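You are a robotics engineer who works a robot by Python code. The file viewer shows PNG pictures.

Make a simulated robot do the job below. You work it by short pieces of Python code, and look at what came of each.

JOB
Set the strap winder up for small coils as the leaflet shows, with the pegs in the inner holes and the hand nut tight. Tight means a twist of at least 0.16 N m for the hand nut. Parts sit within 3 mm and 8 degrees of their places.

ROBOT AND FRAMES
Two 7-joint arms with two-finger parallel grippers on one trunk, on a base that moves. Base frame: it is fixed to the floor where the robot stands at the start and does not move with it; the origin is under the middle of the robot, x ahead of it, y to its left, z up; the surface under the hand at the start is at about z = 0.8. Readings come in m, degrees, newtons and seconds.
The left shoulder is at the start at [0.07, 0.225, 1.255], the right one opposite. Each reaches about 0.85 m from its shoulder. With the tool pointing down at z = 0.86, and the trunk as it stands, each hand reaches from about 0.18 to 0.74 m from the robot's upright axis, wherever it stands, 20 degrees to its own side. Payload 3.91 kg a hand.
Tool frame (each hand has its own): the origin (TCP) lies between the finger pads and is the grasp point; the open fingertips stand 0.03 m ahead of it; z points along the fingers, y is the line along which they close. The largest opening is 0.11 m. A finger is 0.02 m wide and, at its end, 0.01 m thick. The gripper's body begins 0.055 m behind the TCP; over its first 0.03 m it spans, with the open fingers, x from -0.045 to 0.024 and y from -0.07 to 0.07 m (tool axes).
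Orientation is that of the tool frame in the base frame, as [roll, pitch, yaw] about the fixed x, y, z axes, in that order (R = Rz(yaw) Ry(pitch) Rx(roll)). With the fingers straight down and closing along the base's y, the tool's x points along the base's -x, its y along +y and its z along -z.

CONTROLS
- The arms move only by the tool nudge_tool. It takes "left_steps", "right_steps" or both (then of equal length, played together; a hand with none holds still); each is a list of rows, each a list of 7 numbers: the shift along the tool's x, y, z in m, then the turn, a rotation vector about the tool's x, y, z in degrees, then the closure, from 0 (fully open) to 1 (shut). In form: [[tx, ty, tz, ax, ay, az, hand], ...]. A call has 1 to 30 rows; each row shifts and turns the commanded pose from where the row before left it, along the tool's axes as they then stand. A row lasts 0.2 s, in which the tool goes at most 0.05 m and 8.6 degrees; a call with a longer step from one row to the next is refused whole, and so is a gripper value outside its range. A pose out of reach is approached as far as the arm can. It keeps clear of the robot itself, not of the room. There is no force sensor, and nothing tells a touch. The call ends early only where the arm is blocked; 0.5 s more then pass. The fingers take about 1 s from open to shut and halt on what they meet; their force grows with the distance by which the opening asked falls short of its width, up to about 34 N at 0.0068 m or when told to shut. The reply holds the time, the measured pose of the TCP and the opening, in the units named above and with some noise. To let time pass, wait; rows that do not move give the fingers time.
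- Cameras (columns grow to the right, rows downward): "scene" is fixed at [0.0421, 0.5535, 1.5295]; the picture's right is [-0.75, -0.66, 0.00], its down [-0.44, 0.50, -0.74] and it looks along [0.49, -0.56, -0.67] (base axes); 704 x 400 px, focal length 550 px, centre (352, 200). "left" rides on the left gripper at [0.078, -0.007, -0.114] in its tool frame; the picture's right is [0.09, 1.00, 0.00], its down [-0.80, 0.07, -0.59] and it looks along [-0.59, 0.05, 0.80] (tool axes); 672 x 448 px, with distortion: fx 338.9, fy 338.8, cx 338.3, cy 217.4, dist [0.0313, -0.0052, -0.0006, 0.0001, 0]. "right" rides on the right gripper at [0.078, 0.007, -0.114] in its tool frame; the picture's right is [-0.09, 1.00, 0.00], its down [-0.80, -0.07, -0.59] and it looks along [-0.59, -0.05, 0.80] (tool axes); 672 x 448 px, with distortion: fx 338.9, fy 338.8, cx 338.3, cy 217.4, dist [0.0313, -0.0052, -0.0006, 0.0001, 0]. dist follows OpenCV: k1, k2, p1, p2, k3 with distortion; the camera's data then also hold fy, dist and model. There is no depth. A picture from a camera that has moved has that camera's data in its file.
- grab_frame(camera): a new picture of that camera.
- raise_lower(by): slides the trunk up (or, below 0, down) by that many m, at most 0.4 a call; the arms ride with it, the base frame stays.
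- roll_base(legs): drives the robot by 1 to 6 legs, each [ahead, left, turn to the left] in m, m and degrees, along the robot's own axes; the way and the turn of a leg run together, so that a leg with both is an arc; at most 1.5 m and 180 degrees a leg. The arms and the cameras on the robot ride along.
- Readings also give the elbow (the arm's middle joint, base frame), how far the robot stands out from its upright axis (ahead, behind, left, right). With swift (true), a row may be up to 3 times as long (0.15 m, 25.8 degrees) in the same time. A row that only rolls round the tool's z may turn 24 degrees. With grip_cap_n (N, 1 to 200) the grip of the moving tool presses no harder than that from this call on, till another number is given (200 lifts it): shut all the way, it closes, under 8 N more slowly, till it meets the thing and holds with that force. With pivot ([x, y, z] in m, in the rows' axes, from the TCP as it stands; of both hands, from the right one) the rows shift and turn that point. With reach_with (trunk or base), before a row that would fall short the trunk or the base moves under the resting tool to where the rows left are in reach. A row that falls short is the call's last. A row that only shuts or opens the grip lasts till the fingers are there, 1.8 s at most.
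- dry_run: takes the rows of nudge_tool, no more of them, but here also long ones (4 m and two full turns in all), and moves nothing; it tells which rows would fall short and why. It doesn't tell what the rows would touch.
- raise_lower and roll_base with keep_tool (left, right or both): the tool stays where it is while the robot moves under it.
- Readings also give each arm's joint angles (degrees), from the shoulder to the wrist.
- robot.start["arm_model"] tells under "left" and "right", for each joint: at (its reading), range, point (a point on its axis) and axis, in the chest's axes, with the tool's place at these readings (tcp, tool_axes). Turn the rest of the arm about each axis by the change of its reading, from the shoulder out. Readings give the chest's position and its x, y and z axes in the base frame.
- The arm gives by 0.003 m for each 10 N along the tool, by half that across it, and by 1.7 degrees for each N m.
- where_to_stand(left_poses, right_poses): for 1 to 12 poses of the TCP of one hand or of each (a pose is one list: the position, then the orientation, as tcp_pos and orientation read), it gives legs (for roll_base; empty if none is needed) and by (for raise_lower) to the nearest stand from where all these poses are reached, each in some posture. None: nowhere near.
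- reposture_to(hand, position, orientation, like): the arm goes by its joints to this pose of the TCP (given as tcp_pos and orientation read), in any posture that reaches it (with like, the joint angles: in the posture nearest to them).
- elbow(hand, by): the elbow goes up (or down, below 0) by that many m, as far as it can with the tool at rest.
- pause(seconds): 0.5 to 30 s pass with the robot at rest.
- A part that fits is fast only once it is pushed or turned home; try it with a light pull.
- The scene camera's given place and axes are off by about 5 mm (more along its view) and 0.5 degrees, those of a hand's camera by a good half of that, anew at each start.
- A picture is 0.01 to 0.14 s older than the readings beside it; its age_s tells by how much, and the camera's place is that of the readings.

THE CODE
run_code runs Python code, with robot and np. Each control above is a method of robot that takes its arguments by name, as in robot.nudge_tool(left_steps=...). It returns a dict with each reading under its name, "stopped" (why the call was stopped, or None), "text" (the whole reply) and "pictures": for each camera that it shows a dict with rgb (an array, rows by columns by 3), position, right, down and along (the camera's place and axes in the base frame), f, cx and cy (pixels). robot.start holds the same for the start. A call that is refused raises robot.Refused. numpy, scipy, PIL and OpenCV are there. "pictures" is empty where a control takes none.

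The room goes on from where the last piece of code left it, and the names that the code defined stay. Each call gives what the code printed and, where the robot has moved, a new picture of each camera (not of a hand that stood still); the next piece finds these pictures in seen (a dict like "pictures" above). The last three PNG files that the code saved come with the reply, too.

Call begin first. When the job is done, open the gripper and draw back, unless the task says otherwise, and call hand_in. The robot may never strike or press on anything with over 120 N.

Request:
begin()

```text
The code runs in /workdir/runs/start0.
clock: 0.0
left_tcp_pos: [0.3071, -0.0189, 1.2079]
left_orientation: [179.8, -0.1, -180.0]
left_opening: 0.1098
left_joint angles: [150.8, 14.1, -102.6, 116.6, -61.0, 53.3, -159.8]
left_elbow: [0.218, 0.2797, 1.513]
right_tcp_pos: [0.3566, -0.3683, 1.1388]
right_orientation: [180.0, 0.0, -179.9]
right_opening: 0.1101
right_joint angles: [1.8, 119.8, 12.6, 123.4, -83.9, 32.3, 128.1]
right_elbow: [0.0845, -0.4852, 1.4107]
trunk travel left (down, up): [-0.75, 0.19]
robot x, y, heading: [0.0007, -0.0014, -0.0]
stands out: [0.409, 0.265, 0.342, 0.567]
chest position: [0.0028, -0.0018, 1.2543]
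chest axes: [[1.0, 0.0, -0.0027], [0.0, 1.0, 0.0017], [0.0027, -0.0017, 1.0]]
at 0 s; pictures: scene, right, left
```

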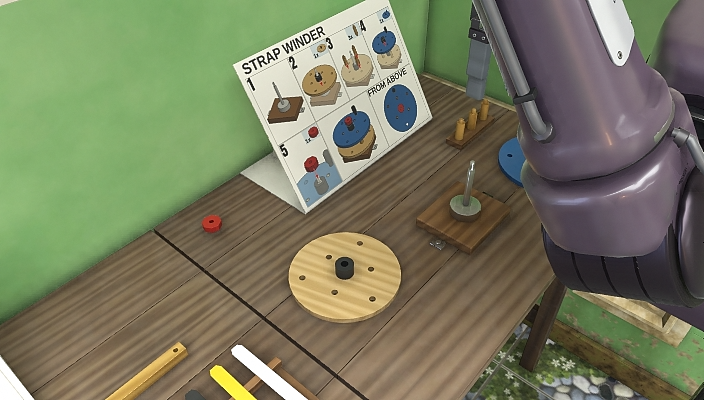

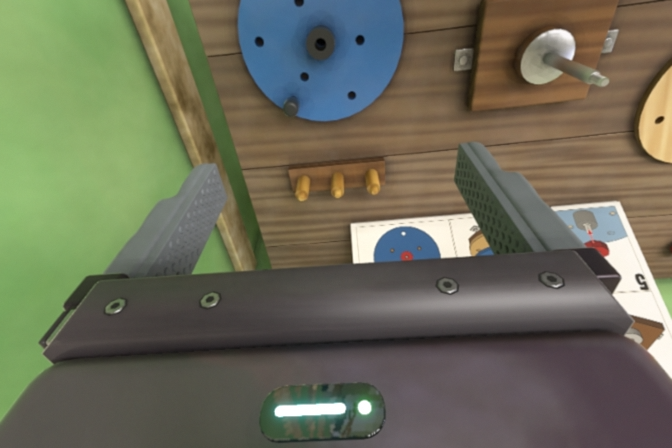

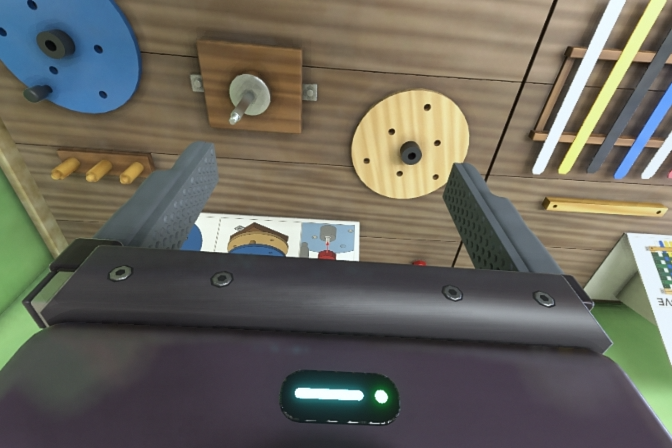

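```python
from PIL import Image
import cv2, time
print(robot.start.keys())
for k,v in robot.start['pictures'].items():
    print(k,{a:(b if a!='rgb' else b.shape) for a,b in v.items()})
print(robot.start['arm_model'])
im=Image.fromarray(robot.start['pictures']['scene']['rgb'])
im.crop((220,0,450,220)).resize((1150,1100),Image.LANCZOS).save('a.png')
im.crop((180,80,560,340)).resize((1520,1040),Image.LANCZOS).save('b.png')
```

```text
dict_keys(['stopped', 'text', 'clock', 'left_tcp_pos', 'left_orientation', 'left_opening', 'left_joint angles', 'left_elbow', 'right_tcp_pos', 'right_orientation', 'right_opening', 'right_joint angles', 'right_elbow', 'trunk travel left (down, up)', 'robot x, y, heading', 'stands out', 'chest position', 'chest axes', 'pictures', 'arm_model'])
scene {'position': array([0.0421, 0.5535, 1.5295]), 'right': array([-0.7494, -0.6621,  0.    ]), 'down': array([-0.4443,  0.5029, -0.7414]), 'along': array([ 0.4909, -0.5556, -0.6711]), 'f': 549.5, 'cx': 352.0, 'cy': 200.0, 'age_s': 0.05, 'rgb': (400, 704, 3)}
right {'position': array([ 0.2786, -0.3617,  1.2521]), 'right': array([0.089, 0.996, 0.001]), 'down': array([ 0.8015, -0.0722,  0.5936]), 'along': array([ 0.5913, -0.052 , -0.8048]), 'f': 338.9, 'cx': 338.3, 'cy': 217.4, 'fy': 338.8, 'dist': array([ 0.0313, -0.0052, -0.0006,  0.0001,  0.    ]), 'model': 'radial', 'age_s': 0.044, 'rgb': (448, 672, 3)}
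left {'position': array([ 0.2296, -0.0284,  1.3227]), 'right': array([-0.0883,  0.9961,  0.0011]), 'down': array([0.8025, 0.0705, 0.5924]), 'along': array([ 0.59  ,  0.0532, -0.8056]), 'f': 338.9, 'cx': 338.3, 'cy': 217.4, 'fy': 338.8, 'dist': array([ 0.0313, -0.0052, -0.0006,  0.0001,  0.    ]), 'model': 'radial', 'age_s': 0.034, 'rgb': (448, 672, 3)}
{'left': {'at': [150.8, 14.06, -102.62, 116.59, -61.03, 53.25, -159.75], 'range': [[-66.0, 170.0], [-23.0, 147.0], [-147.0, 147.0], [2.0, 144.0], [-84.0, 84.0], [-115.0, 115.0], [-172.0, 172.0]], 'point': [[0.0666, 0.1571, 0.0001], [0.0666, 0.2271, 0.0], [0.109, 0.2491, 0.0763], [0.214, 0.2814, 0.2564], [0.2431, 0.005, 0.1905], [0.2997, -0.0159, 0.1459], [0.2999, -0.016, 0.0909]], 'axis': [[0.0, -1.0, 0.0017], [-0.8743, 0.0008, 0.4855], [-0.4709, -0.2443, -0.8477], [0.8274, 0.2111, -0.5205], [-0.5581, 0.2053, -0.804], [0.3458, 0.9383, -0.0005], [-0.0041, 0.002, 1.0]], 'slides': [False, False, False, False, False, False, False], 'tcp': [0.3005, -0.0163, -0.0441], 'tool_axes': [[-1.0, -0.0003, -0.0041], [-0.0002, 1.0, -0.002], [0.0041, -0.002, -1.0]]}, 'right': {'at': [1.83, 119.77, 12.63, 123.41, -83.88, 32.31, 128.09], 'range': [[-66.0, 170.0], [-23.0, 147.0], [-147.0, 147.0], [2.0, 144.0], [-84.0, 84.0], [-115.0, 115.0], [-172.0, 172.0]], 'point': [[0.0666, -0.1529, 0.0006], [0.0666, -0.2229, 0.0007], [0.0651, -0.301, 0.0455], [0.0808, -0.4809, 0.1545], [0.3244, -0.3322, 0.1403], [0.3494, -0.3639, 0.0771], [0.3496, -0.364, 0.0221]], 'axis': [[0.0, -1.0, 0.0017], [-0.9994, -0.0001, -0.0346], [-0.0172, -0.8672, 0.4977], [-0.2478, 0.4859, 0.8381], [0.519, -0.6639, 0.5384], [0.787, 0.617, 0.0021], [0.0045, -0.0023, -1.0]], 'slides': [False, False, False, False, False, False, False], 'tcp': [0.3502, -0.3643, -0.1129], 'tool_axes':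 [[-1.0, 0.0, -0.0045], [0.0, 1.0, -0.0023], [0.0045, -0.0023, -1.0]]}}
at 0 s; pictures: a.png, b.png
```

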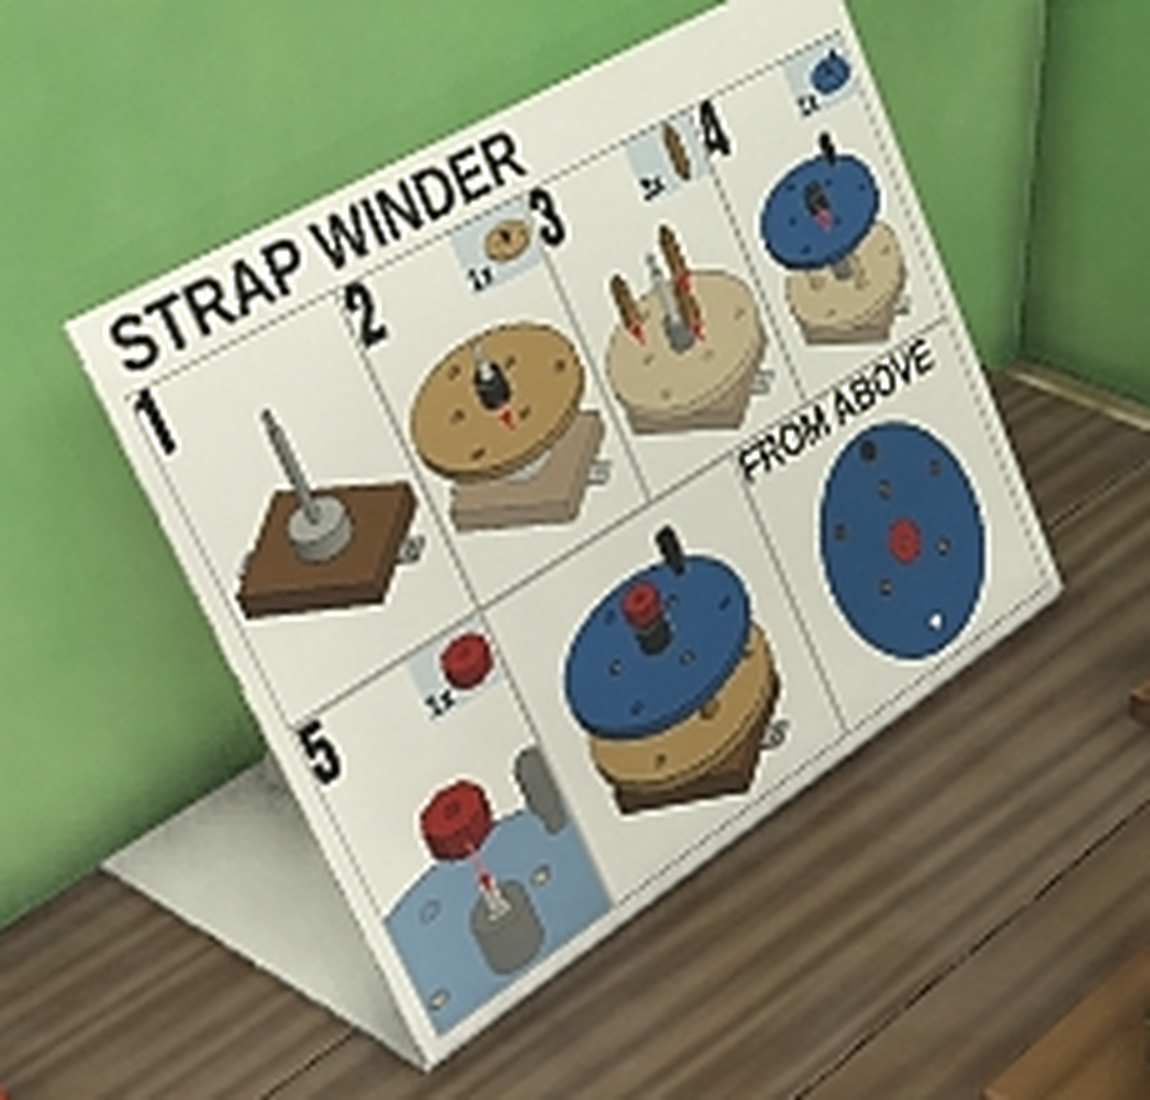

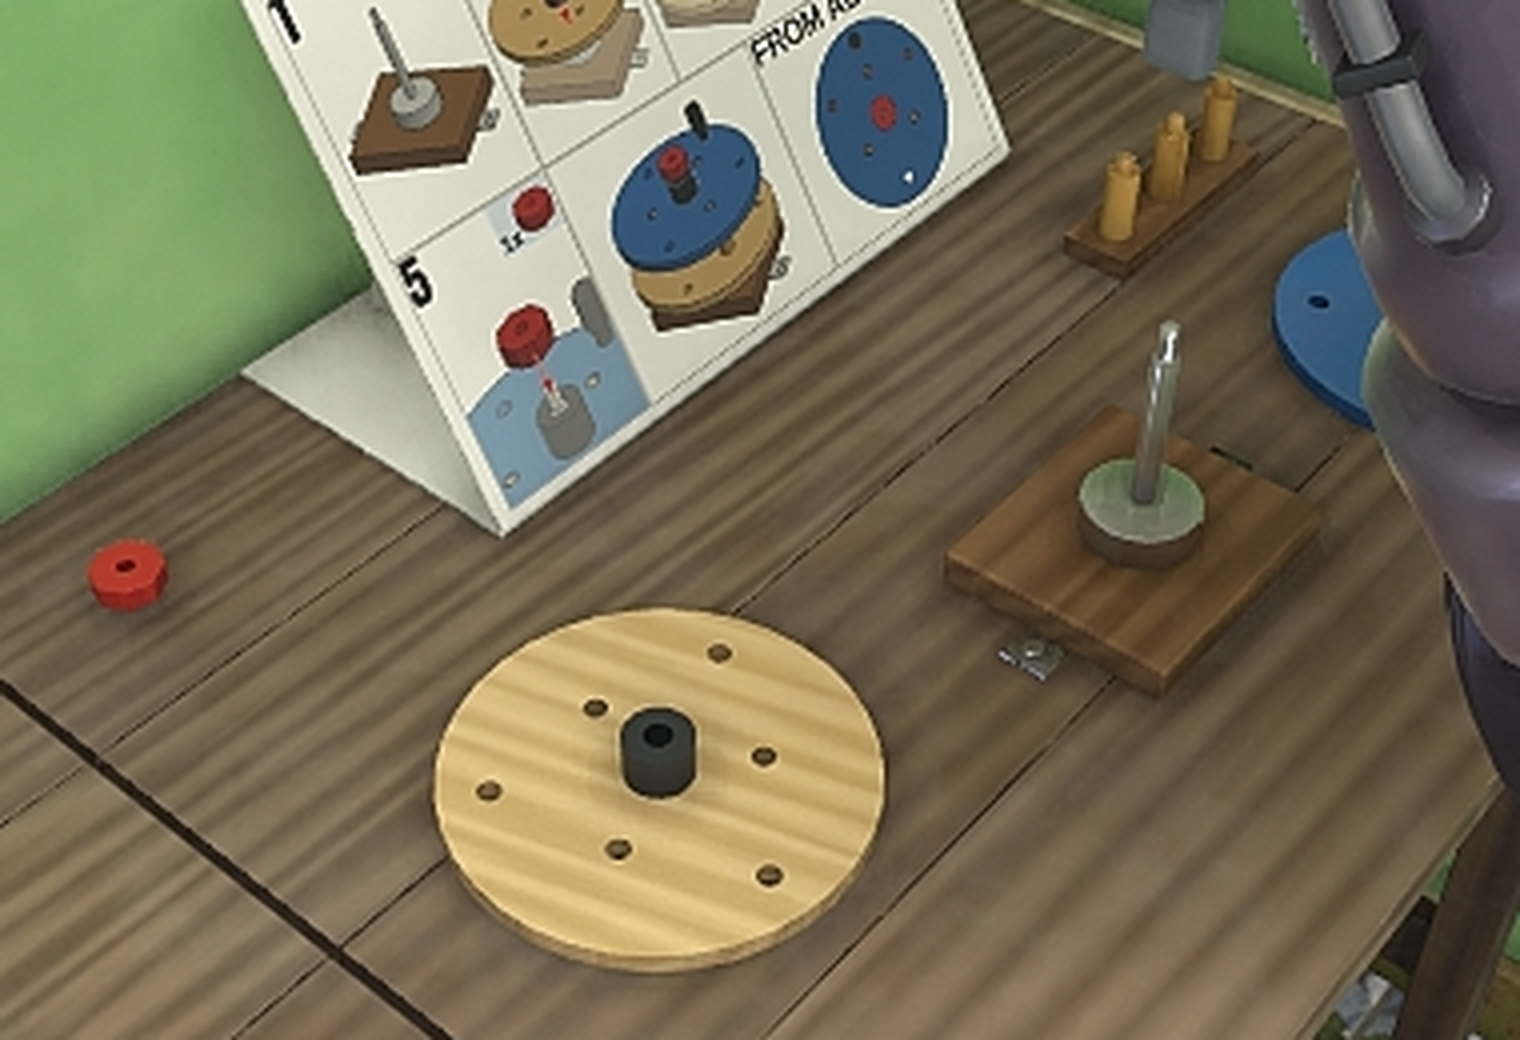

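```python
from scipy.spatial.transform import Rotation as Rot
from scipy.optimize import least_squares
np.set_printoptions(precision=4,suppress=True,linewidth=160)
def ray(p,uv):
    u,v=uv
    if 'dist' in p and p.get('dist') is not None:
        K=np.array([[p['f'],0,p['cx']],[0,p.get('fy',p['f']),p['cy']],[0,0,1]])
        x,y=cv2.undistortPoints(np.array([[[u,v]]],float),K,np.array(p['dist'],float))[0,0]
    else:
        x,y=(u-p['cx'])/p['f'],(v-p['cy'])/p['f']
    d=x*np.array(p['right'])+y*np.array(p['down'])+np.array(p['along'])
    return np.array(p['position']),d/np.linalg.norm(d)
def onz(p,uv,z):
    o,d=ray(p,uv); return o+d*(z-o[2])/d[2]
def proj(p,X):
    X=np.atleast_2d(X)-np.array(p['position'])
    c=np.stack([X@p['right'],X@p['down'],X@p['along']],1)
    x,y=c[:,0]/c[:,2],c[:,1]/c[:,2]
    if 'dist' in p and p.get('dist') is not None:
        k1,k2,p1,p2,k3=p['dist']; r2=x*x+y*y; g=1+k1*r2+k2*r2*r2+k3*r2**3
        x,y=x*g+2*p1*x*y+p2*(r2+2*x*x), y*g+p1*(r2+2*y*y)+2*p2*x*y
    return np.stack([p['f']*x+p['cx'],p.get('fy',p['f'])*y+p['cy']],1)
def tri(obs):
    A=np.zeros((3,3));b=np.zeros(3)
    for p,uv in obs:
        o,d=ray(p,uv);M=np.eye(3)-np.outer(d,d);A+=M;b+=M@o
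    X=np.linalg.solve(A,b)
    return X,[np.round(proj(p,X)[0]-uv,1) for p,uv in obs]
P0=robot.start['pictures']
S,L,R_=P0['scene'],P0['left'],P0['right']
print('spindle top',tri([(S,(472.5,161)),(L,(233,122)),(R_,(605,82))]))
print('wood hub top',tri([(S,(344.5,264)),(L,(412,155))]))
print('blue hub top',tri([(R_,(320,44)),(L,(51,46))]))
print('peg tops',tri([(S,(461.5,119)),(L,(124,181)),(R_,(374,191))]),tri([(S,(474,109)),(L,(90,179)),(R_,(337,194))]),tri([(S,(485.5,99)),(L,(55,177)),(R_,(301,198))]))
print('nut',tri([(S,(211.5,221)),(L,(420,264))]),onz(S,(211.5,221),0.815))
print('leaflet corners',onz(S,(306,214),0.8),onz(S,(432,119),0.8),onz(S,(241,174),0.8))
print('leaf top',tri([(S,(233,64)),(R_,(672,360))]))
print('blue knob',tri([(R_,(289,108)),(L,(30,96))]))
print('tab',tri([(S,(439,244)),(L,(310,92)),(R_,(609,41))]))
```

```text
spindle top (array([ 0.3813, -0.1388,  0.9448]), [array([-1.6,  0.9]), array([-3.5, -1.1]), array([ 2.8, -0.4])])
wood hub top (array([0.4536, 0.1075, 0.8374]), [array([-0.4, -0.3]), array([ 0. , -0.5])])
blue hub top (array([ 0.3478, -0.3876,  0.8328]), [array([0.2, 1. ]), array([-0.4, -0.9])])
peg tops (array([ 0.5194, -0.3335,  0.8716]), [array([-1.6,  0.9]), array([-4.1, -0.8]), array([ 1.6, -0. ])]) (array([ 0.5196, -0.3823,  0.8725]), [array([-1.6,  1. ]), array([-4.8, -1.1]), array([1.7, 0.2])]) (array([ 0.5201, -0.4304,  0.8747]), [array([-1.5,  1.2]), array([-5.2, -0.7]), array([1.6, 0.2])])
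nut (array([0.7089, 0.1833, 0.8202]), [array([1.9, 2.7]), array([-0.1,  2.9])]) [0.722  0.1785 0.815 ]
leaflet corners [0.6155 0.0382 0.8   ] [ 0.6229 -0.3894  0.8   ] [0.8029 0.0424 0.8   ]
leaf top (array([0.7594, 0.0372, 1.0269]), [array([ 8.9, 20.2]), array([11.6, 32. ])])
blue knob (array([ 0.4115, -0.4326,  0.8439]), [array([0.3, 1.2]), array([-0.4, -1.1])])
tab (array([ 0.3783, -0.0573,  0.8099]), [array([-2.1, -1.1]), array([-0.6, -1.8]), array([ 0.4, -1.7])])
at 0 s; pictures: none, as the robot has not moved
```

```python
ST=dict(robot.start)
def upd(r):
    for k,v in r.items():
        if k!='pictures': ST[k]=v
    if r.get('stopped'): print('STOPPED:',r['stopped'])
    return r
def pose(h):
    return np.array(ST[h+'_tcp_pos'],float), Rot.from_euler('xyz',ST[h+'_orientation'],degrees=True)
def down(psi=0,tilt=0):
    # psi: yaw about base z; tilt>0: fingers lean toward tool -x (forward at psi=0)
    return Rot.from_euler('z',psi,degrees=True)*Rot.from_euler('y',-tilt,degrees=True)*Rot.from_euler('xyz',[180,0,180],degrees=True)
GR={'left':0.0,'right':0.0}
def rows_between(p0,R0,p1,R1,g,step=0.03,astep=7.5,nmin=1):
    rv=(R0.inv()*R1).as_rotvec(); ang=np.degrees(np.linalg.norm(rv))
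    n=int(max(nmin,np.ceil(np.linalg.norm(p1-p0)/step),np.ceil(ang/astep)))
    rows=[]
    for i in range(n):
        Ri=R0*Rot.from_rotvec(rv*i/n)
        rows.append(list(map(float,Ri.inv().apply((p1-p0)/n)))+list(map(float,np.degrees(rv)/n))+[float(g)])
    return rows
def run_rows(h,rows,**kw):
    r=None
    for i in range(0,len(rows),30):
        r=upd(robot.nudge_tool(**{h+'_steps':rows[i:i+30]},**kw))
        if r.get('stopped'): break
    return r
def show(h):
    print(h,'pos',np.array(ST[h+'_tcp_pos']),'ori',ST[h+'_orientation'],'open',ST[h+'_opening'],'q',ST[h+'_joint angles'],'t',ST['clock'])
def goto(h,p,R=None,step=0.03,astep=7.5,quiet=False,**kw):
    p0,R0=pose(h)
    if R is None: R=R0
    r=run_rows(h,rows_between(p0,R0,np.array(p,float),R,GR[h],step,astep),**kw)
    if not quiet: show(h)
    return r
def dry(h,wps):
    p0,R0=pose(h); rows=[]
    for p,R in wps:
        p=np.array(p,float)
        rows+=rows_between(p0,R0,p,R,GR[h],0.1,30); p0,R0=p,R
    r=robot.dry_run(**{h+'_steps':rows}); print(r['text']); return r
def grab(c):
    r=robot.grab_frame(camera=c); upd(r); return r['pictures'][c]
def crop(p,box,s,name,grid=None):
    im=Image.fromarray(p['rgb']).crop(box)
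    im=im.resize((int(im.width*s),int(im.height*s)),Image.BICUBIC); im.save(name); return im
print(down().as_matrix(),down(0,30).as_matrix())
dry('right',[((0.50,-0.22,1.12),down(0,35))])
```

```text
[[-1.  0.  0.]
 [ 0.  1.  0.]
 [ 0.  0. -1.]] [[-0.866  0.     0.5  ]
 [ 0.     1.     0.   ]
 [-0.5    0.    -0.866]]
every row is in reach
at 0 s; pictures: scene
```

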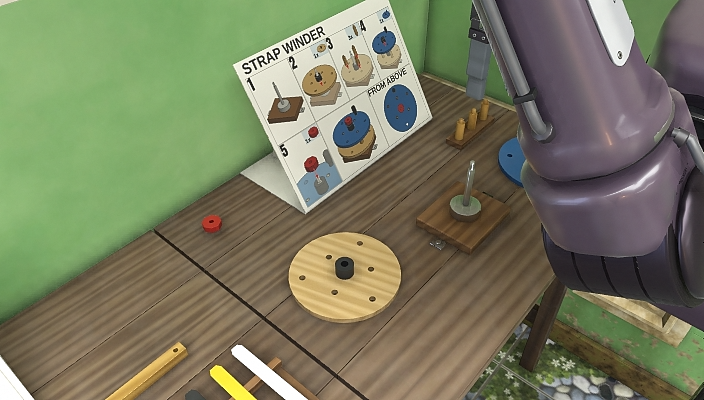

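```python
dry('right',[((0.55,-0.21,1.05),down(0,35))])
r=goto('right',(0.55,-0.21,1.05),down(0,35))
print(r['text'])
p=grab('right')
Image.fromarray(p['rgb'][:280]).rotate(180).resize((1680,700),Image.LANCZOS).save('a.png')
```

```text
every row is in reach
right pos [ 0.55   -0.2079  1.0498] ori [179.8, 34.9, 179.6] open 0.1101 q [-48.7, 136.4, 43.0, 117.2, -49.0, -13.8, 156.8] t 2.9
clock: 2.9
left_tcp_pos: [0.3074, -0.0188, 1.2079]
left_orientation: [179.8, -0.1, -180.0]
left_opening: 0.1098
left_joint angles: [150.9, 13.9, -102.5, 116.5, -61.1, 53.4, -159.7]
left_elbow: [0.2173, 0.2787, 1.5126]
right_tcp_pos: [0.55, -0.2079, 1.0498]
right_orientation: [179.8, 34.9, 179.6]
right_opening: 0.1101
right_joint angles: [-48.7, 136.4, 43.0, 117.2, -49.0, -13.8, 156.8]
right_elbow: [0.2509, -0.4213, 1.3968]
right joints allow a turn about the tool's z of: [20.0, -330.0]
trunk travel left (down, up): [-0.75, 0.19]
robot x, y, heading: [0.0007, -0.0014, -0.0]
stands out: [0.575, 0.265, 0.342, 0.502]
chest position: [0.0044, -0.0007, 1.255]
chest axes: [[1.0, 0.0, -0.0037], [0.0, 1.0, 0.001], [0.0037, -0.001, 1.0]]
at 3 s; pictures: scene, right, a.png
```

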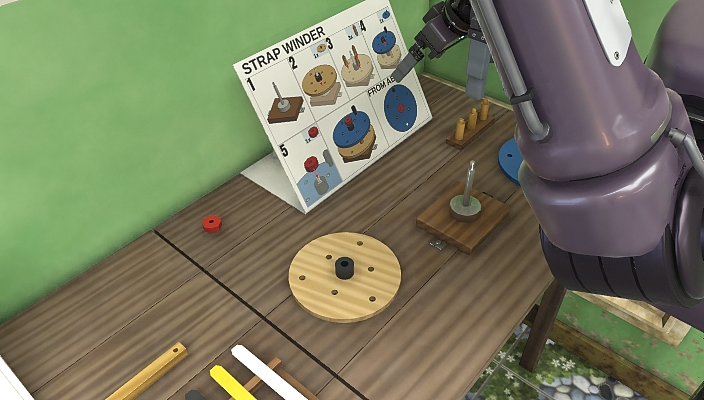

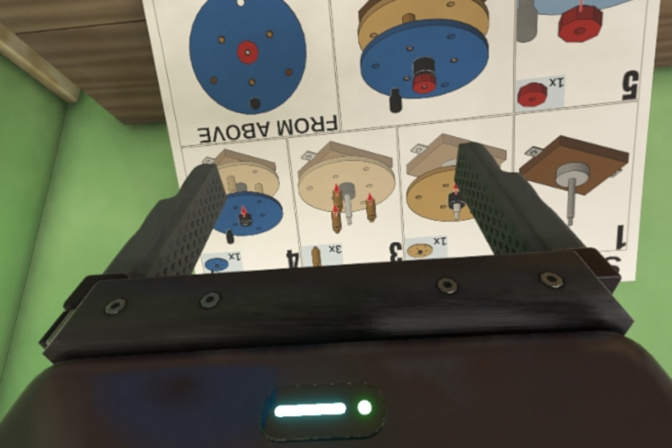

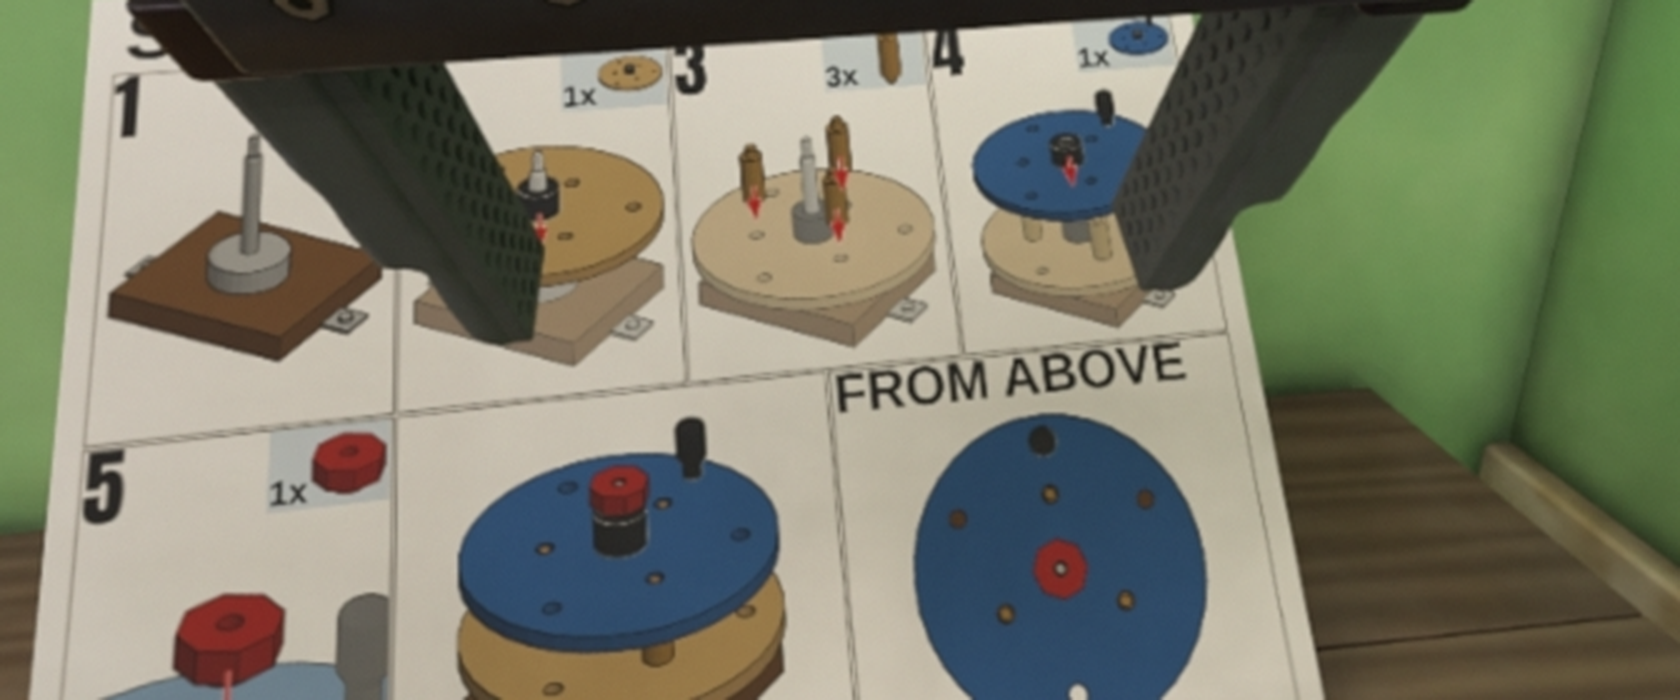

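```python
V={}
def snap(c,name,n=1):
    ps=[];T=[];Rs=[]
    for i in range(n):
        p=grab(c); ps.append(p)
        if c!='scene':
            t,R=pose(c); T.append(t); Rs.append(R.as_quat())
    p=dict(ps[-1])
    if n>1:
        p['rgb']=np.clip(np.mean([q['rgb'].astype(float) for q in ps],0)+0.5,0,255).astype(np.uint8)
        for k in ('position','right','down','along'): p[k]=np.mean([q[k] for q in ps],0)
    if c!='scene':
        p['tcp']=np.mean(T,0); p['R']=Rot.from_quat(Rs).mean(); p['tcps']=np.array(T)
    p['cam']=c
    V[name]=p; Image.fromarray(p['rgb']).save(f'v_{name}.bmp')
    return p
def sheet(names,fn,s=1,cols=2,rowsmax=448):
    ims=[V[n]['rgb'][:rowsmax] for n in names]
    h=max(i.shape[0] for i in ims);w=max(i.shape[1] for i in ims)
    nr=-(-len(ims)//cols)
    out=np.zeros((h*nr,w*cols,3),np.uint8)
    for k,i in enumerate(ims): out[k//cols*h:k//cols*h+i.shape[0],k%cols*w:k%cols*w+i.shape[1]]=i
    Image.fromarray(out).resize((int(w*cols*s),int(h*nr*s)),Image.BICUBIC).save(fn)
goto('right',(0.45,-0.30,1.07),down(0,0))
goto('right',(0.50,-0.38,0.97),down(0,0)); p=snap('right','r1',4); print(p['tcps'])
goto('right',(0.36,-0.38,0.97),down(0,-10)); snap('right','r2',3)
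goto('right',(0.38,-0.25,1.05),down(0,0))
goto('right',(0.38,-0.16,1.03),down(0,0)); snap('right','r3',3)
goto('right',(0.38,-0.19,1.03),down(80,0)); snap('right','r4',3)
sheet(['r1','r2','r3','r4'],'a.png',1.3,2,300)
```

```text
right pos [ 0.45   -0.3014  1.0706] ori [179.9, 0.2, -179.8] open 0.1101 q [-36.7, 129.4, 36.5, 111.6, -70.9, 25.3, 140.0] t 4.5
right pos [ 0.4982 -0.38    0.9691] ori [179.9, 0.2, -179.8] open 0.1101 q [-52.5, 130.5, 29.2, 93.7, -57.9, 21.1, 127.4] t 6.1
[[ 0.4982 -0.38    0.9691]
 [ 0.4982 -0.38    0.9691]
 [ 0.4982 -0.38    0.9691]
 [ 0.4982 -0.38    0.9691]]
right pos [ 0.3602 -0.3799  0.9709] ori [-179.6, -10.2, 179.7] open 0.1101 q [-37.4, 116.2, 20.2, 115.0, -71.7, 16.5, 128.7] t 7.6
right pos [ 0.3816 -0.2489  1.0506] ori [-179.7, -0.1, -179.9] open 0.1101 q [-34.9, 127.9, 38.2, 128.9, -67.9, 21.0, 156.0] t 9.2
right pos [ 0.3796 -0.1605  1.0299] ori [179.5, -0.1, -180.0] open 0.1101 q [-47.5, 140.8, 51.1, 128.3, -62.6, 19.2, 172.7] t 10.5
right pos [ 0.3797 -0.1901  1.0305] ori [180.0, 0.2, -100.2] open 0.1101 q [-43.1, 137.4, 44.8, 129.4, -61.6, 19.0, 88.4] t 13.3
at 13 s; pictures: scene, right, a.png
```

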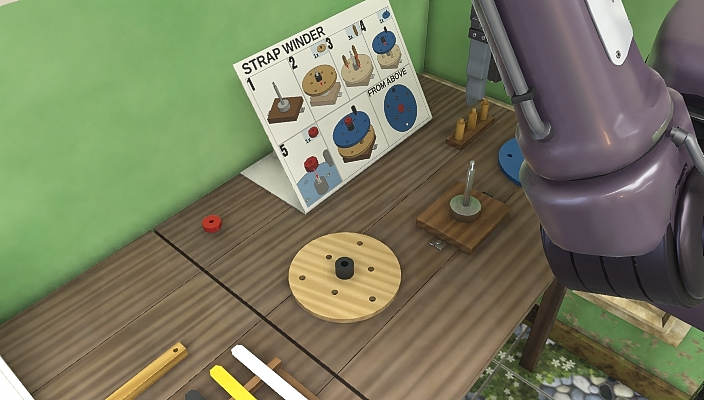

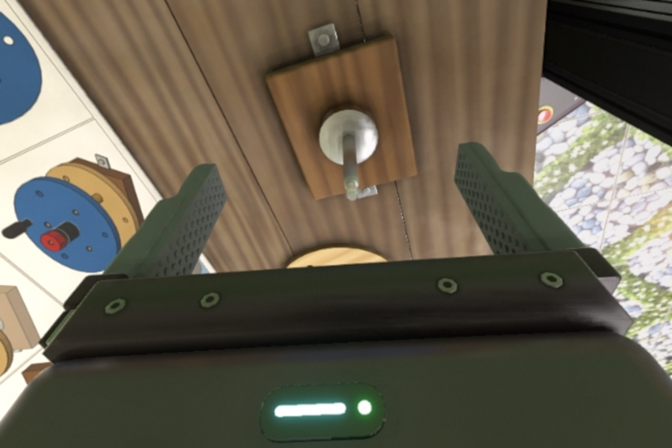

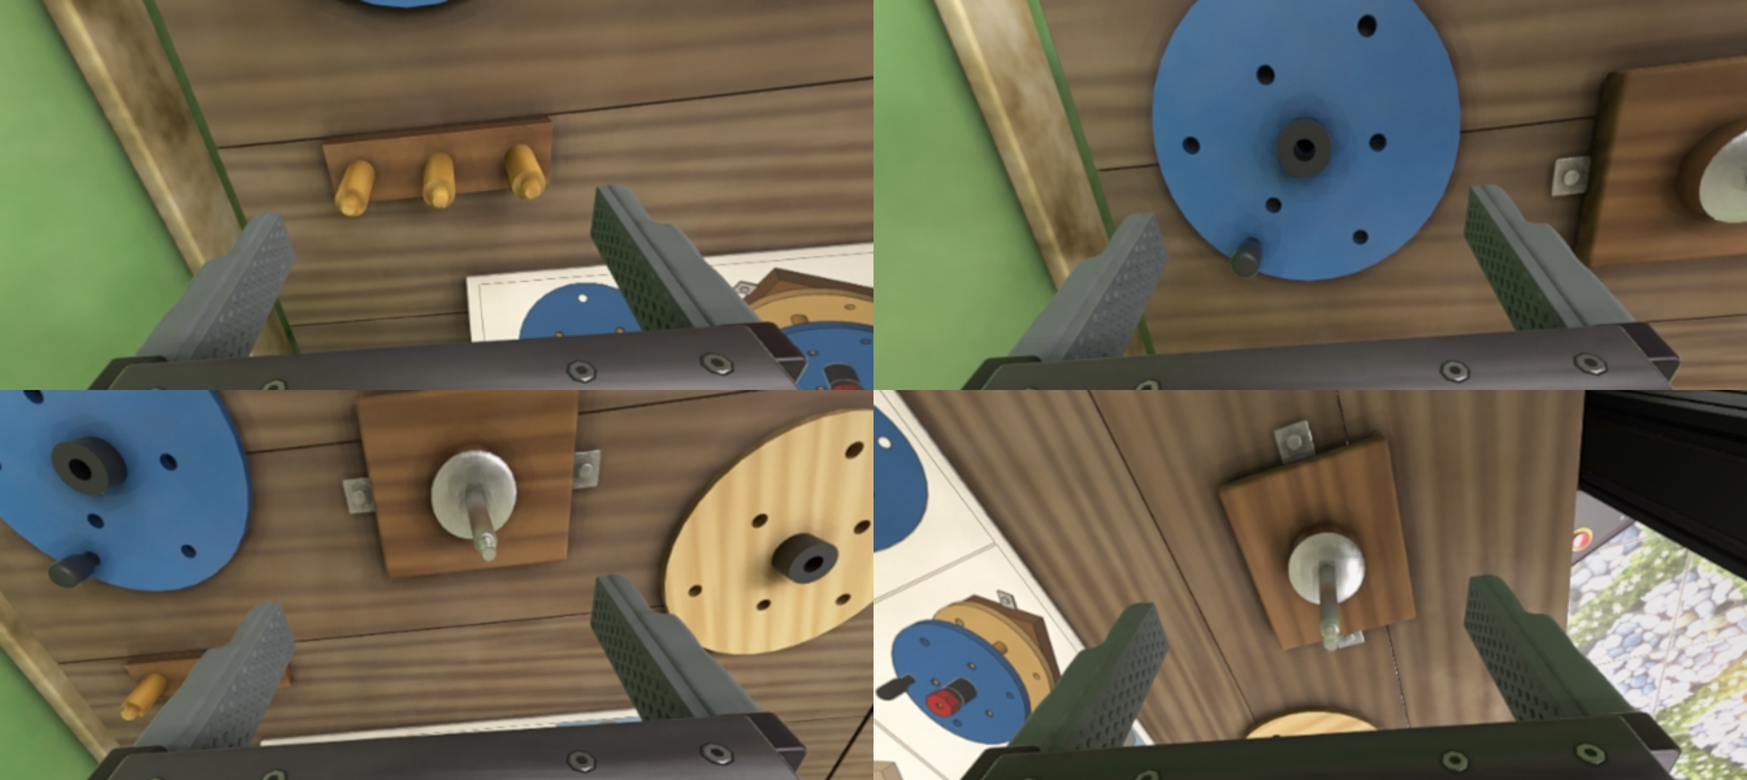

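```python
for i in range(5):
    upd(robot.pause(seconds=0.5)); show('right'); p=grab('right'); print(p['position'],p['along'],p['right'],p['age_s'],ST['clock'])
def view(h,name,p,R,settle=0.5):
    goto(h,p,R,quiet=True); upd(robot.pause(seconds=settle)); show(h); return snap(h,name)
view('right','r5',(0.37,-0.33,1.00),down(80,0))
view('right','r6',(0.36,-0.36,0.97),down(130,0))
view('right','r7',(0.35,-0.37,0.98),down(180,0))
view('right','r8',(0.38,-0.36,0.94),down(45,0))
sheet(['r5','r6','r7','r8'],'a.png',1.3,2,300)
```

```text
right pos [ 0.3801 -0.1903  1.0307] ori [180.0, 0.2, -100.3] open 0.1101 q [-43.1, 137.4, 44.8, 129.3, -61.6, 19.0, 88.4] t 13.8
[ 0.359  -0.2661  1.1432] [ 0.1584  0.5751 -0.8027] [-0.9643  0.2648 -0.0005] 0.038 13.8
right pos [ 0.3801 -0.1902  1.0307] ori [180.0, 0.2, -100.3] open 0.1101 q [-43.1, 137.4, 44.8, 129.3, -61.6, 19.0, 88.4] t 14.3
[ 0.359  -0.2661  1.1433] [ 0.1587  0.575  -0.8027] [-0.9642  0.2651 -0.0007] 0.048 14.3
right pos [ 0.3801 -0.1902  1.0307] ori [180.0, 0.2, -100.3] open 0.1101 q [-43.1, 137.4, 44.8, 129.3, -61.6, 19.0, 88.4] t 14.8
[ 0.359  -0.266   1.1433] [ 0.1587  0.575  -0.8027] [-0.9642  0.2651 -0.0007] 0.024 14.8
right pos [ 0.3801 -0.1902  1.0307] ori [180.0, 0.2, -100.3] open 0.1101 q [-43.1, 137.4, 44.8, 129.3, -61.6, 19.0, 88.4] t 15.3
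[ 0.359  -0.2661  1.1432] [ 0.1587  0.575  -0.8027] [-0.9642  0.2651 -0.0007] 0.034 15.3
right pos [ 0.3801 -0.1902  1.0307] ori [180.0, 0.2, -100.3] open 0.1101 q [-43.1, 137.4, 44.8, 129.3, -61.6, 19.0, 88.4] t 15.8
[ 0.359  -0.2661  1.1432] [ 0.1587  0.575  -0.8027] [-0.9642  0.2651 -0.0007] 0.043 15.8
right pos [ 0.3688 -0.3313  1.0014] ori [179.9, -0.2, -99.7] open 0.1101 q [-30.7, 113.5, 23.6, 126.1, -70.9, 10.6, 58.5] t 18.3
right pos [ 0.3599 -0.3594  0.9705] ori [-179.8, -0.1, -50.0] open 0.1101 q [-26.8, 109.1, 13.5, 124.3, -68.2, 5.7, 2.2] t 21.3
right pos [ 0.3509 -0.3703  0.979 ] ori [-179.8, 0.0, -0.1] open 0.1101 q [-16.0, 108.4, 4.6, 125.5, -69.8, 7.4, -49.7] t 23.7
right pos [ 0.3798 -0.3591  0.9394] ori [-180.0, -0.4, -134.9] open 0.1101 q [-42.0, 112.0, 22.9, 118.7, -64.2, 4.1, 86.8] t 28.1
at 28 s; pictures: scene, right, a.png
```

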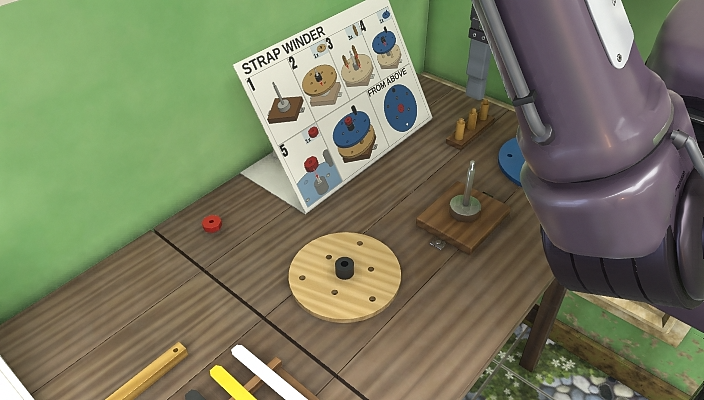

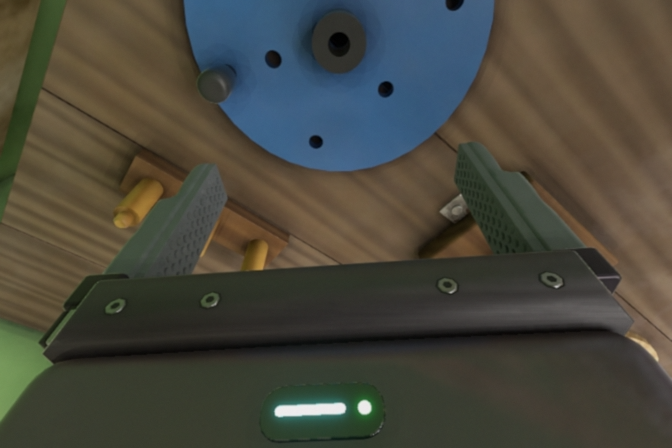

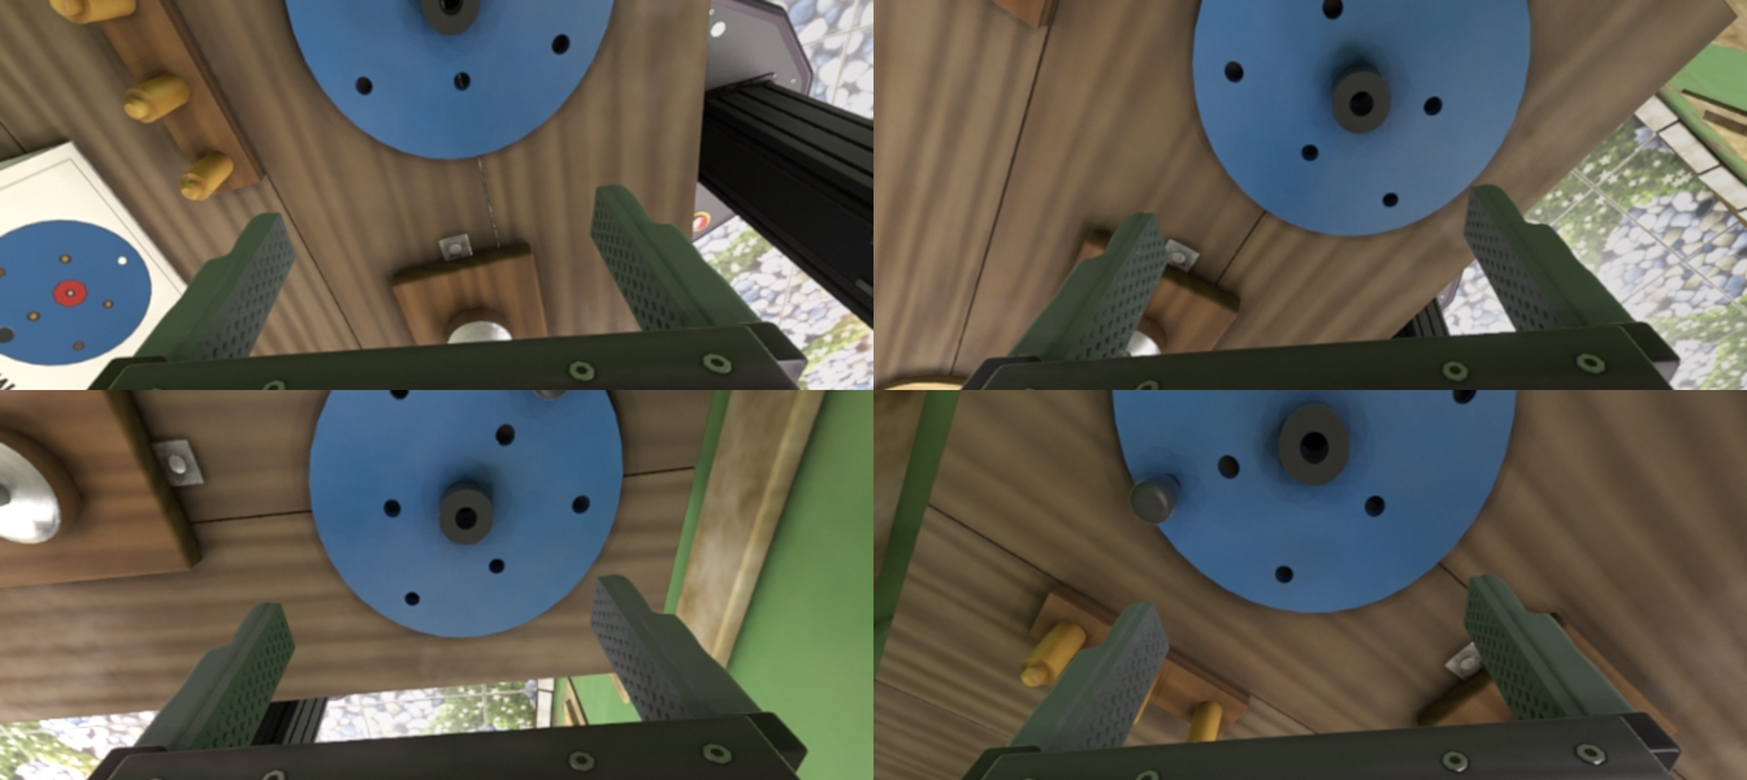

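```python
view('right','r9',(0.335,-0.385,0.90),down(0,0))
view('right','r10',(0.36,-0.385,0.93),down(0,25))
view('right','r11',(0.49,-0.383,0.93),down(0,30))
view('right','r12',(0.52,-0.383,0.925),down(0,0))
sheet(['r9','r10','r11','r12'],'a.png',1.3,2,300)
```

```text
right pos [ 0.3354 -0.3864  0.8995] ori [-179.9, -0.2, 180.0] open 0.1101 q [-38.0, 95.1, 17.0, 120.0, -69.6, -6.9, 121.1] t 30.5
right pos [ 0.359  -0.3845  0.931 ] ori [-180.0, 25.3, -179.8] open 0.1101 q [-45.9, 58.7, 40.0, 130.8, -69.5, -29.0, 98.3] t 32.3
right pos [ 0.4897 -0.3839  0.9284] ori [180.0, 30.2, 179.8] open 0.1101 q [-40.8, 107.1, 13.5, 114.2, -32.7, -15.3, 119.2] t 34.4
right pos [ 0.5213 -0.3834  0.9266] ori [180.0, -0.4, 179.8] open 0.1101 q [-59.6, 137.0, 25.9, 86.5, -48.9, 24.1, 130.2] t 36.5
at 37 s; pictures: scene, right, a.png
```

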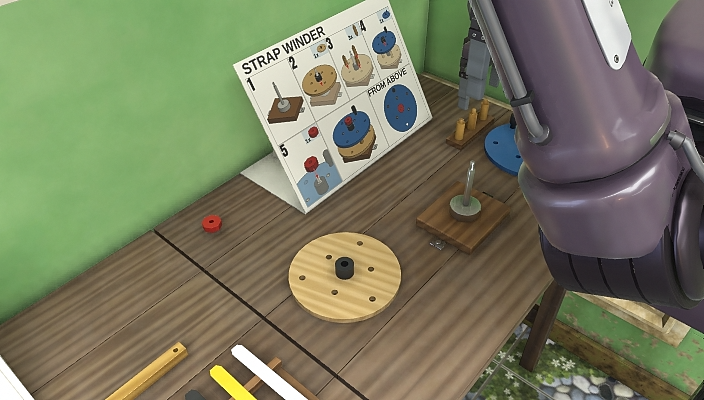

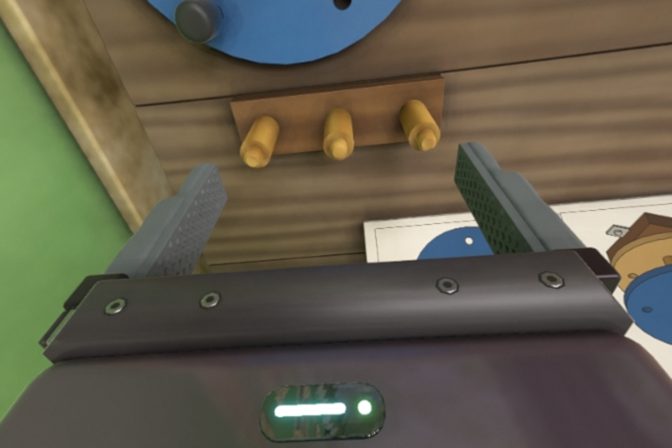

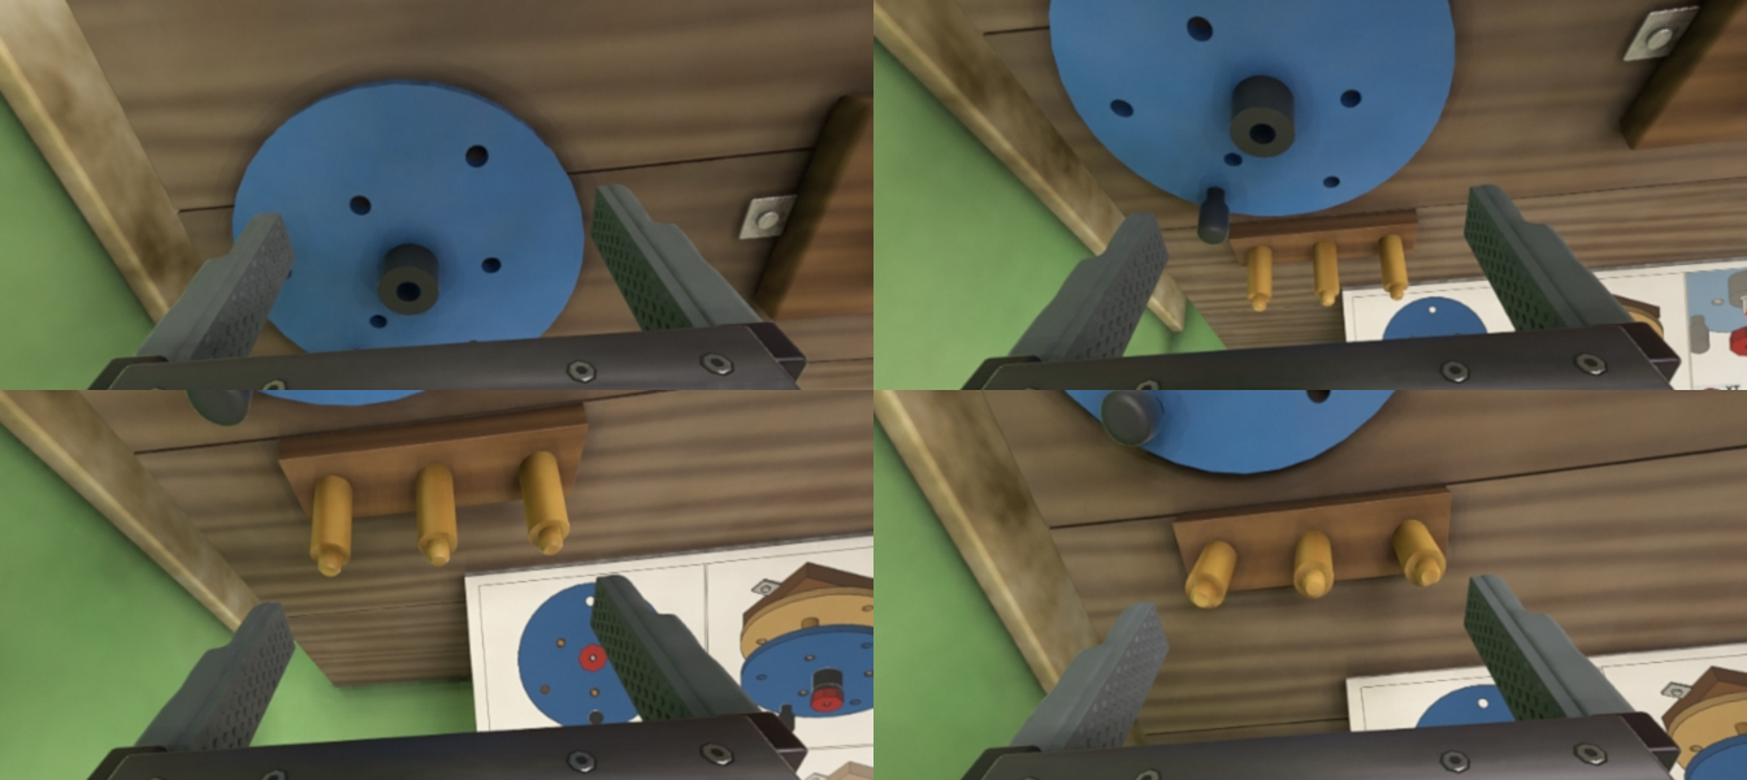

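```python
hub={'r2':((1304-874)/1.3,149/1.3),'r3':(80/1.3,(469-390)/1.3),'r5':(451/1.3,3/1.3),'r6':((1361-874)/1.3,103/1.3),'r7':(465/1.3,(518-390)/1.3),'r8':((1314-874)/1.3,(447-390)/1.3),'r9':(408/1.3,291/1.3),'r10':((1262-874)/1.3,133/1.3)}
print('start',onz(R_,(320,44),0.835))
for k,uv in hub.items(): print(k,onz(V[k],uv,0.835),V[k]['tcp'])
print('knob',tri([(V['r2'],((1245-874)/1.3,262/1.3)),(V['r3'],(65/1.3,(573-390)/1.3)),(R_,(289,108))]))
print('knob',tri([(V['r10'],((1213-874)/1.3,234/1.3)),(V['r12'],(195,18))]))
print(ST['text'])
```

```text
start [ 0.3464 -0.3876  0.835 ]
r2 [ 0.3471 -0.3879  0.835 ] [ 0.3602 -0.3799  0.9709]
r3 [ 0.3463 -0.3862  0.835 ] [ 0.3796 -0.1605  1.0299]
r5 [ 0.3489 -0.3848  0.835 ] [ 0.3688 -0.3313  1.0014]
r6 [ 0.3494 -0.3863  0.835 ] [ 0.3599 -0.3594  0.9705]
r7 [ 0.3474 -0.3833  0.835 ] [ 0.3509 -0.3703  0.979 ]
r8 [ 0.3477 -0.3866  0.835 ] [ 0.3798 -0.3591  0.9394]
r9 [ 0.3922 -0.4081  0.835 ] [ 0.3354 -0.3864  0.8995]
r10 [ 0.3915 -0.4079  0.835 ] [ 0.359  -0.3845  0.931 ]
knob (array([ 0.4116, -0.4328,  0.8395]), [array([-0.8, -0.9]), array([0.2, 0.8]), array([0.5, 0. ])])
knob (array([ 0.4583, -0.449 ,  0.8436]), [array([ 1.4, -0.4]), array([-2.4,  0.1])])
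taken
at 37 s; pictures: none, as the robot has not moved
```

```python
from scipy.ndimage import map_coordinates, gaussian_filter
def camM(p): return np.stack([p['right'],p['down'],p['along']],1)
def orth(M):
    U,_,Vt=np.linalg.svd(M); return U@Vt
# nominal mount of right cam
MN={}
def nominal(names):
    ts=[];qs=[]
    for n in names:
        p=V[n]; ts.append(p['R'].inv().apply(p['position']-p['tcp'])); qs.append((p['R'].inv()*Rot.from_matrix(orth(camM(p)))).as_quat())
    return np.mean(ts,0),Rot.from_quat(qs).mean(),np.std(ts,0)
rn=[f'r{i}' for i in range(1,13)]
MN['right']=nominal(rn); print(MN['right'][0],MN['right'][1].as_matrix(),MN['right'][2])
CAL={'right':np.zeros(6),'left':np.zeros(6),'scene':np.zeros(6)}
def cor(p,c=None):
    # corrected camera: offsets in the camera's own frame
    if c is None: c=CAL[p['cam']]
    M=orth(camM(p)); q=dict(p)
    q['position']=np.array(p['position'])+M@c[:3]
    M2=M@Rot.from_rotvec(c[3:]).as_matrix()
    q['right'],q['down'],q['along']=M2[:,0],M2[:,1],M2[:,2]
    return q
def rays(p,uv):
    uv=np.asarray(uv,float).reshape(-1,2)
    if p.get('dist') is not None:
        K=np.array([[p['f'],0,p['cx']],[0,p.get('fy',p['f']),p['cy']],[0,0,1]])
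        xy=cv2.undistortPoints(uv[:,None,:],K,np.array(p['dist'],float))[:,0]
    else: xy=(uv-[p['cx'],p['cy']])/p['f']
    return np.c_[xy,np.ones(len(xy))]@camM(p).T
def onzs(p,uv,z):
    d=rays(p,uv); o=np.array(p['position']); t=(z-o[2])/d[:,2]
    return o+d*t[:,None],t
def blobs_dark(p,maskfn):
    pass
def blueholes(p):
    im=p['rgb'].astype(float)
    bl=(im[...,2]-im[...,0])
    m=((bl>35)&(im[...,2]>70)).astype(np.uint8)
    m[250:]=0
    n,lab,st,cen=cv2.connectedComponentsWithStats(1-m)
    out=[]
    for i in range(1,n):
        if 30<st[i,4]<450 and st[i,1]>0 and st[i,4]>0.6*st[i,2]*st[i,3]: out.append(cen[i])
    return out
for k in rn:
    hs=blueholes(V[k])
    if hs: print(k,np.round(onzs(V[k],hs,0.81)[0][:,:2],4).tolist())
```

```text
[ 0.0778  0.0069 -0.1136] [[-0.0884 -0.8013 -0.5917]
 [ 0.9961 -0.0709 -0.0528]
 [ 0.0003 -0.5941  0.8044]] [0.0007 0.0006 0.0008]
r1 [[0.6471, -0.2802]]
r2 [[0.2883, -0.3475], [0.3073, -0.4076], [0.3509, -0.3432], [0.3425, -0.4598], [0.3847, -0.4132], [0.4122, -0.3566]]
r3 [[0.3497, -0.3432], [0.3839, -0.4139], [0.4112, -0.3565]]
r4 [[0.6491, -0.2863]]
r5 [[0.2895, -0.3455], [0.3523, -0.341], [0.4136, -0.3546], [0.6942, -0.2913], [0.6518, -0.2786], [0.6937, -0.2423], [0.765, -0.2472]]
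r6 [[0.4131, -0.3545], [0.3083, -0.4054], [0.3516, -0.341], [0.289, -0.3457]]
r7 [[0.384, -0.4089], [0.3415, -0.4554], [0.35, -0.3386], [0.3062, -0.4032], [0.287, -0.343]]
r8 [[0.3854, -0.4114], [0.3513, -0.3415], [0.4127, -0.3547]]
r9 [[0.3338, -0.3693], [0.3542, -0.429], [0.3965, -0.3636]]
r10 [[0.3539, -0.4284], [0.3964, -0.363], [0.3901, -0.4801], [0.4317, -0.4327], [0.4579, -0.3751]]
r11 [[0.7259, -0.2885], [0.842, -0.2867], [0.8638, -0.2263]]
r12 [[0.6467, -0.2783]]
at 37 s; pictures: none, as the robot has not moved
```

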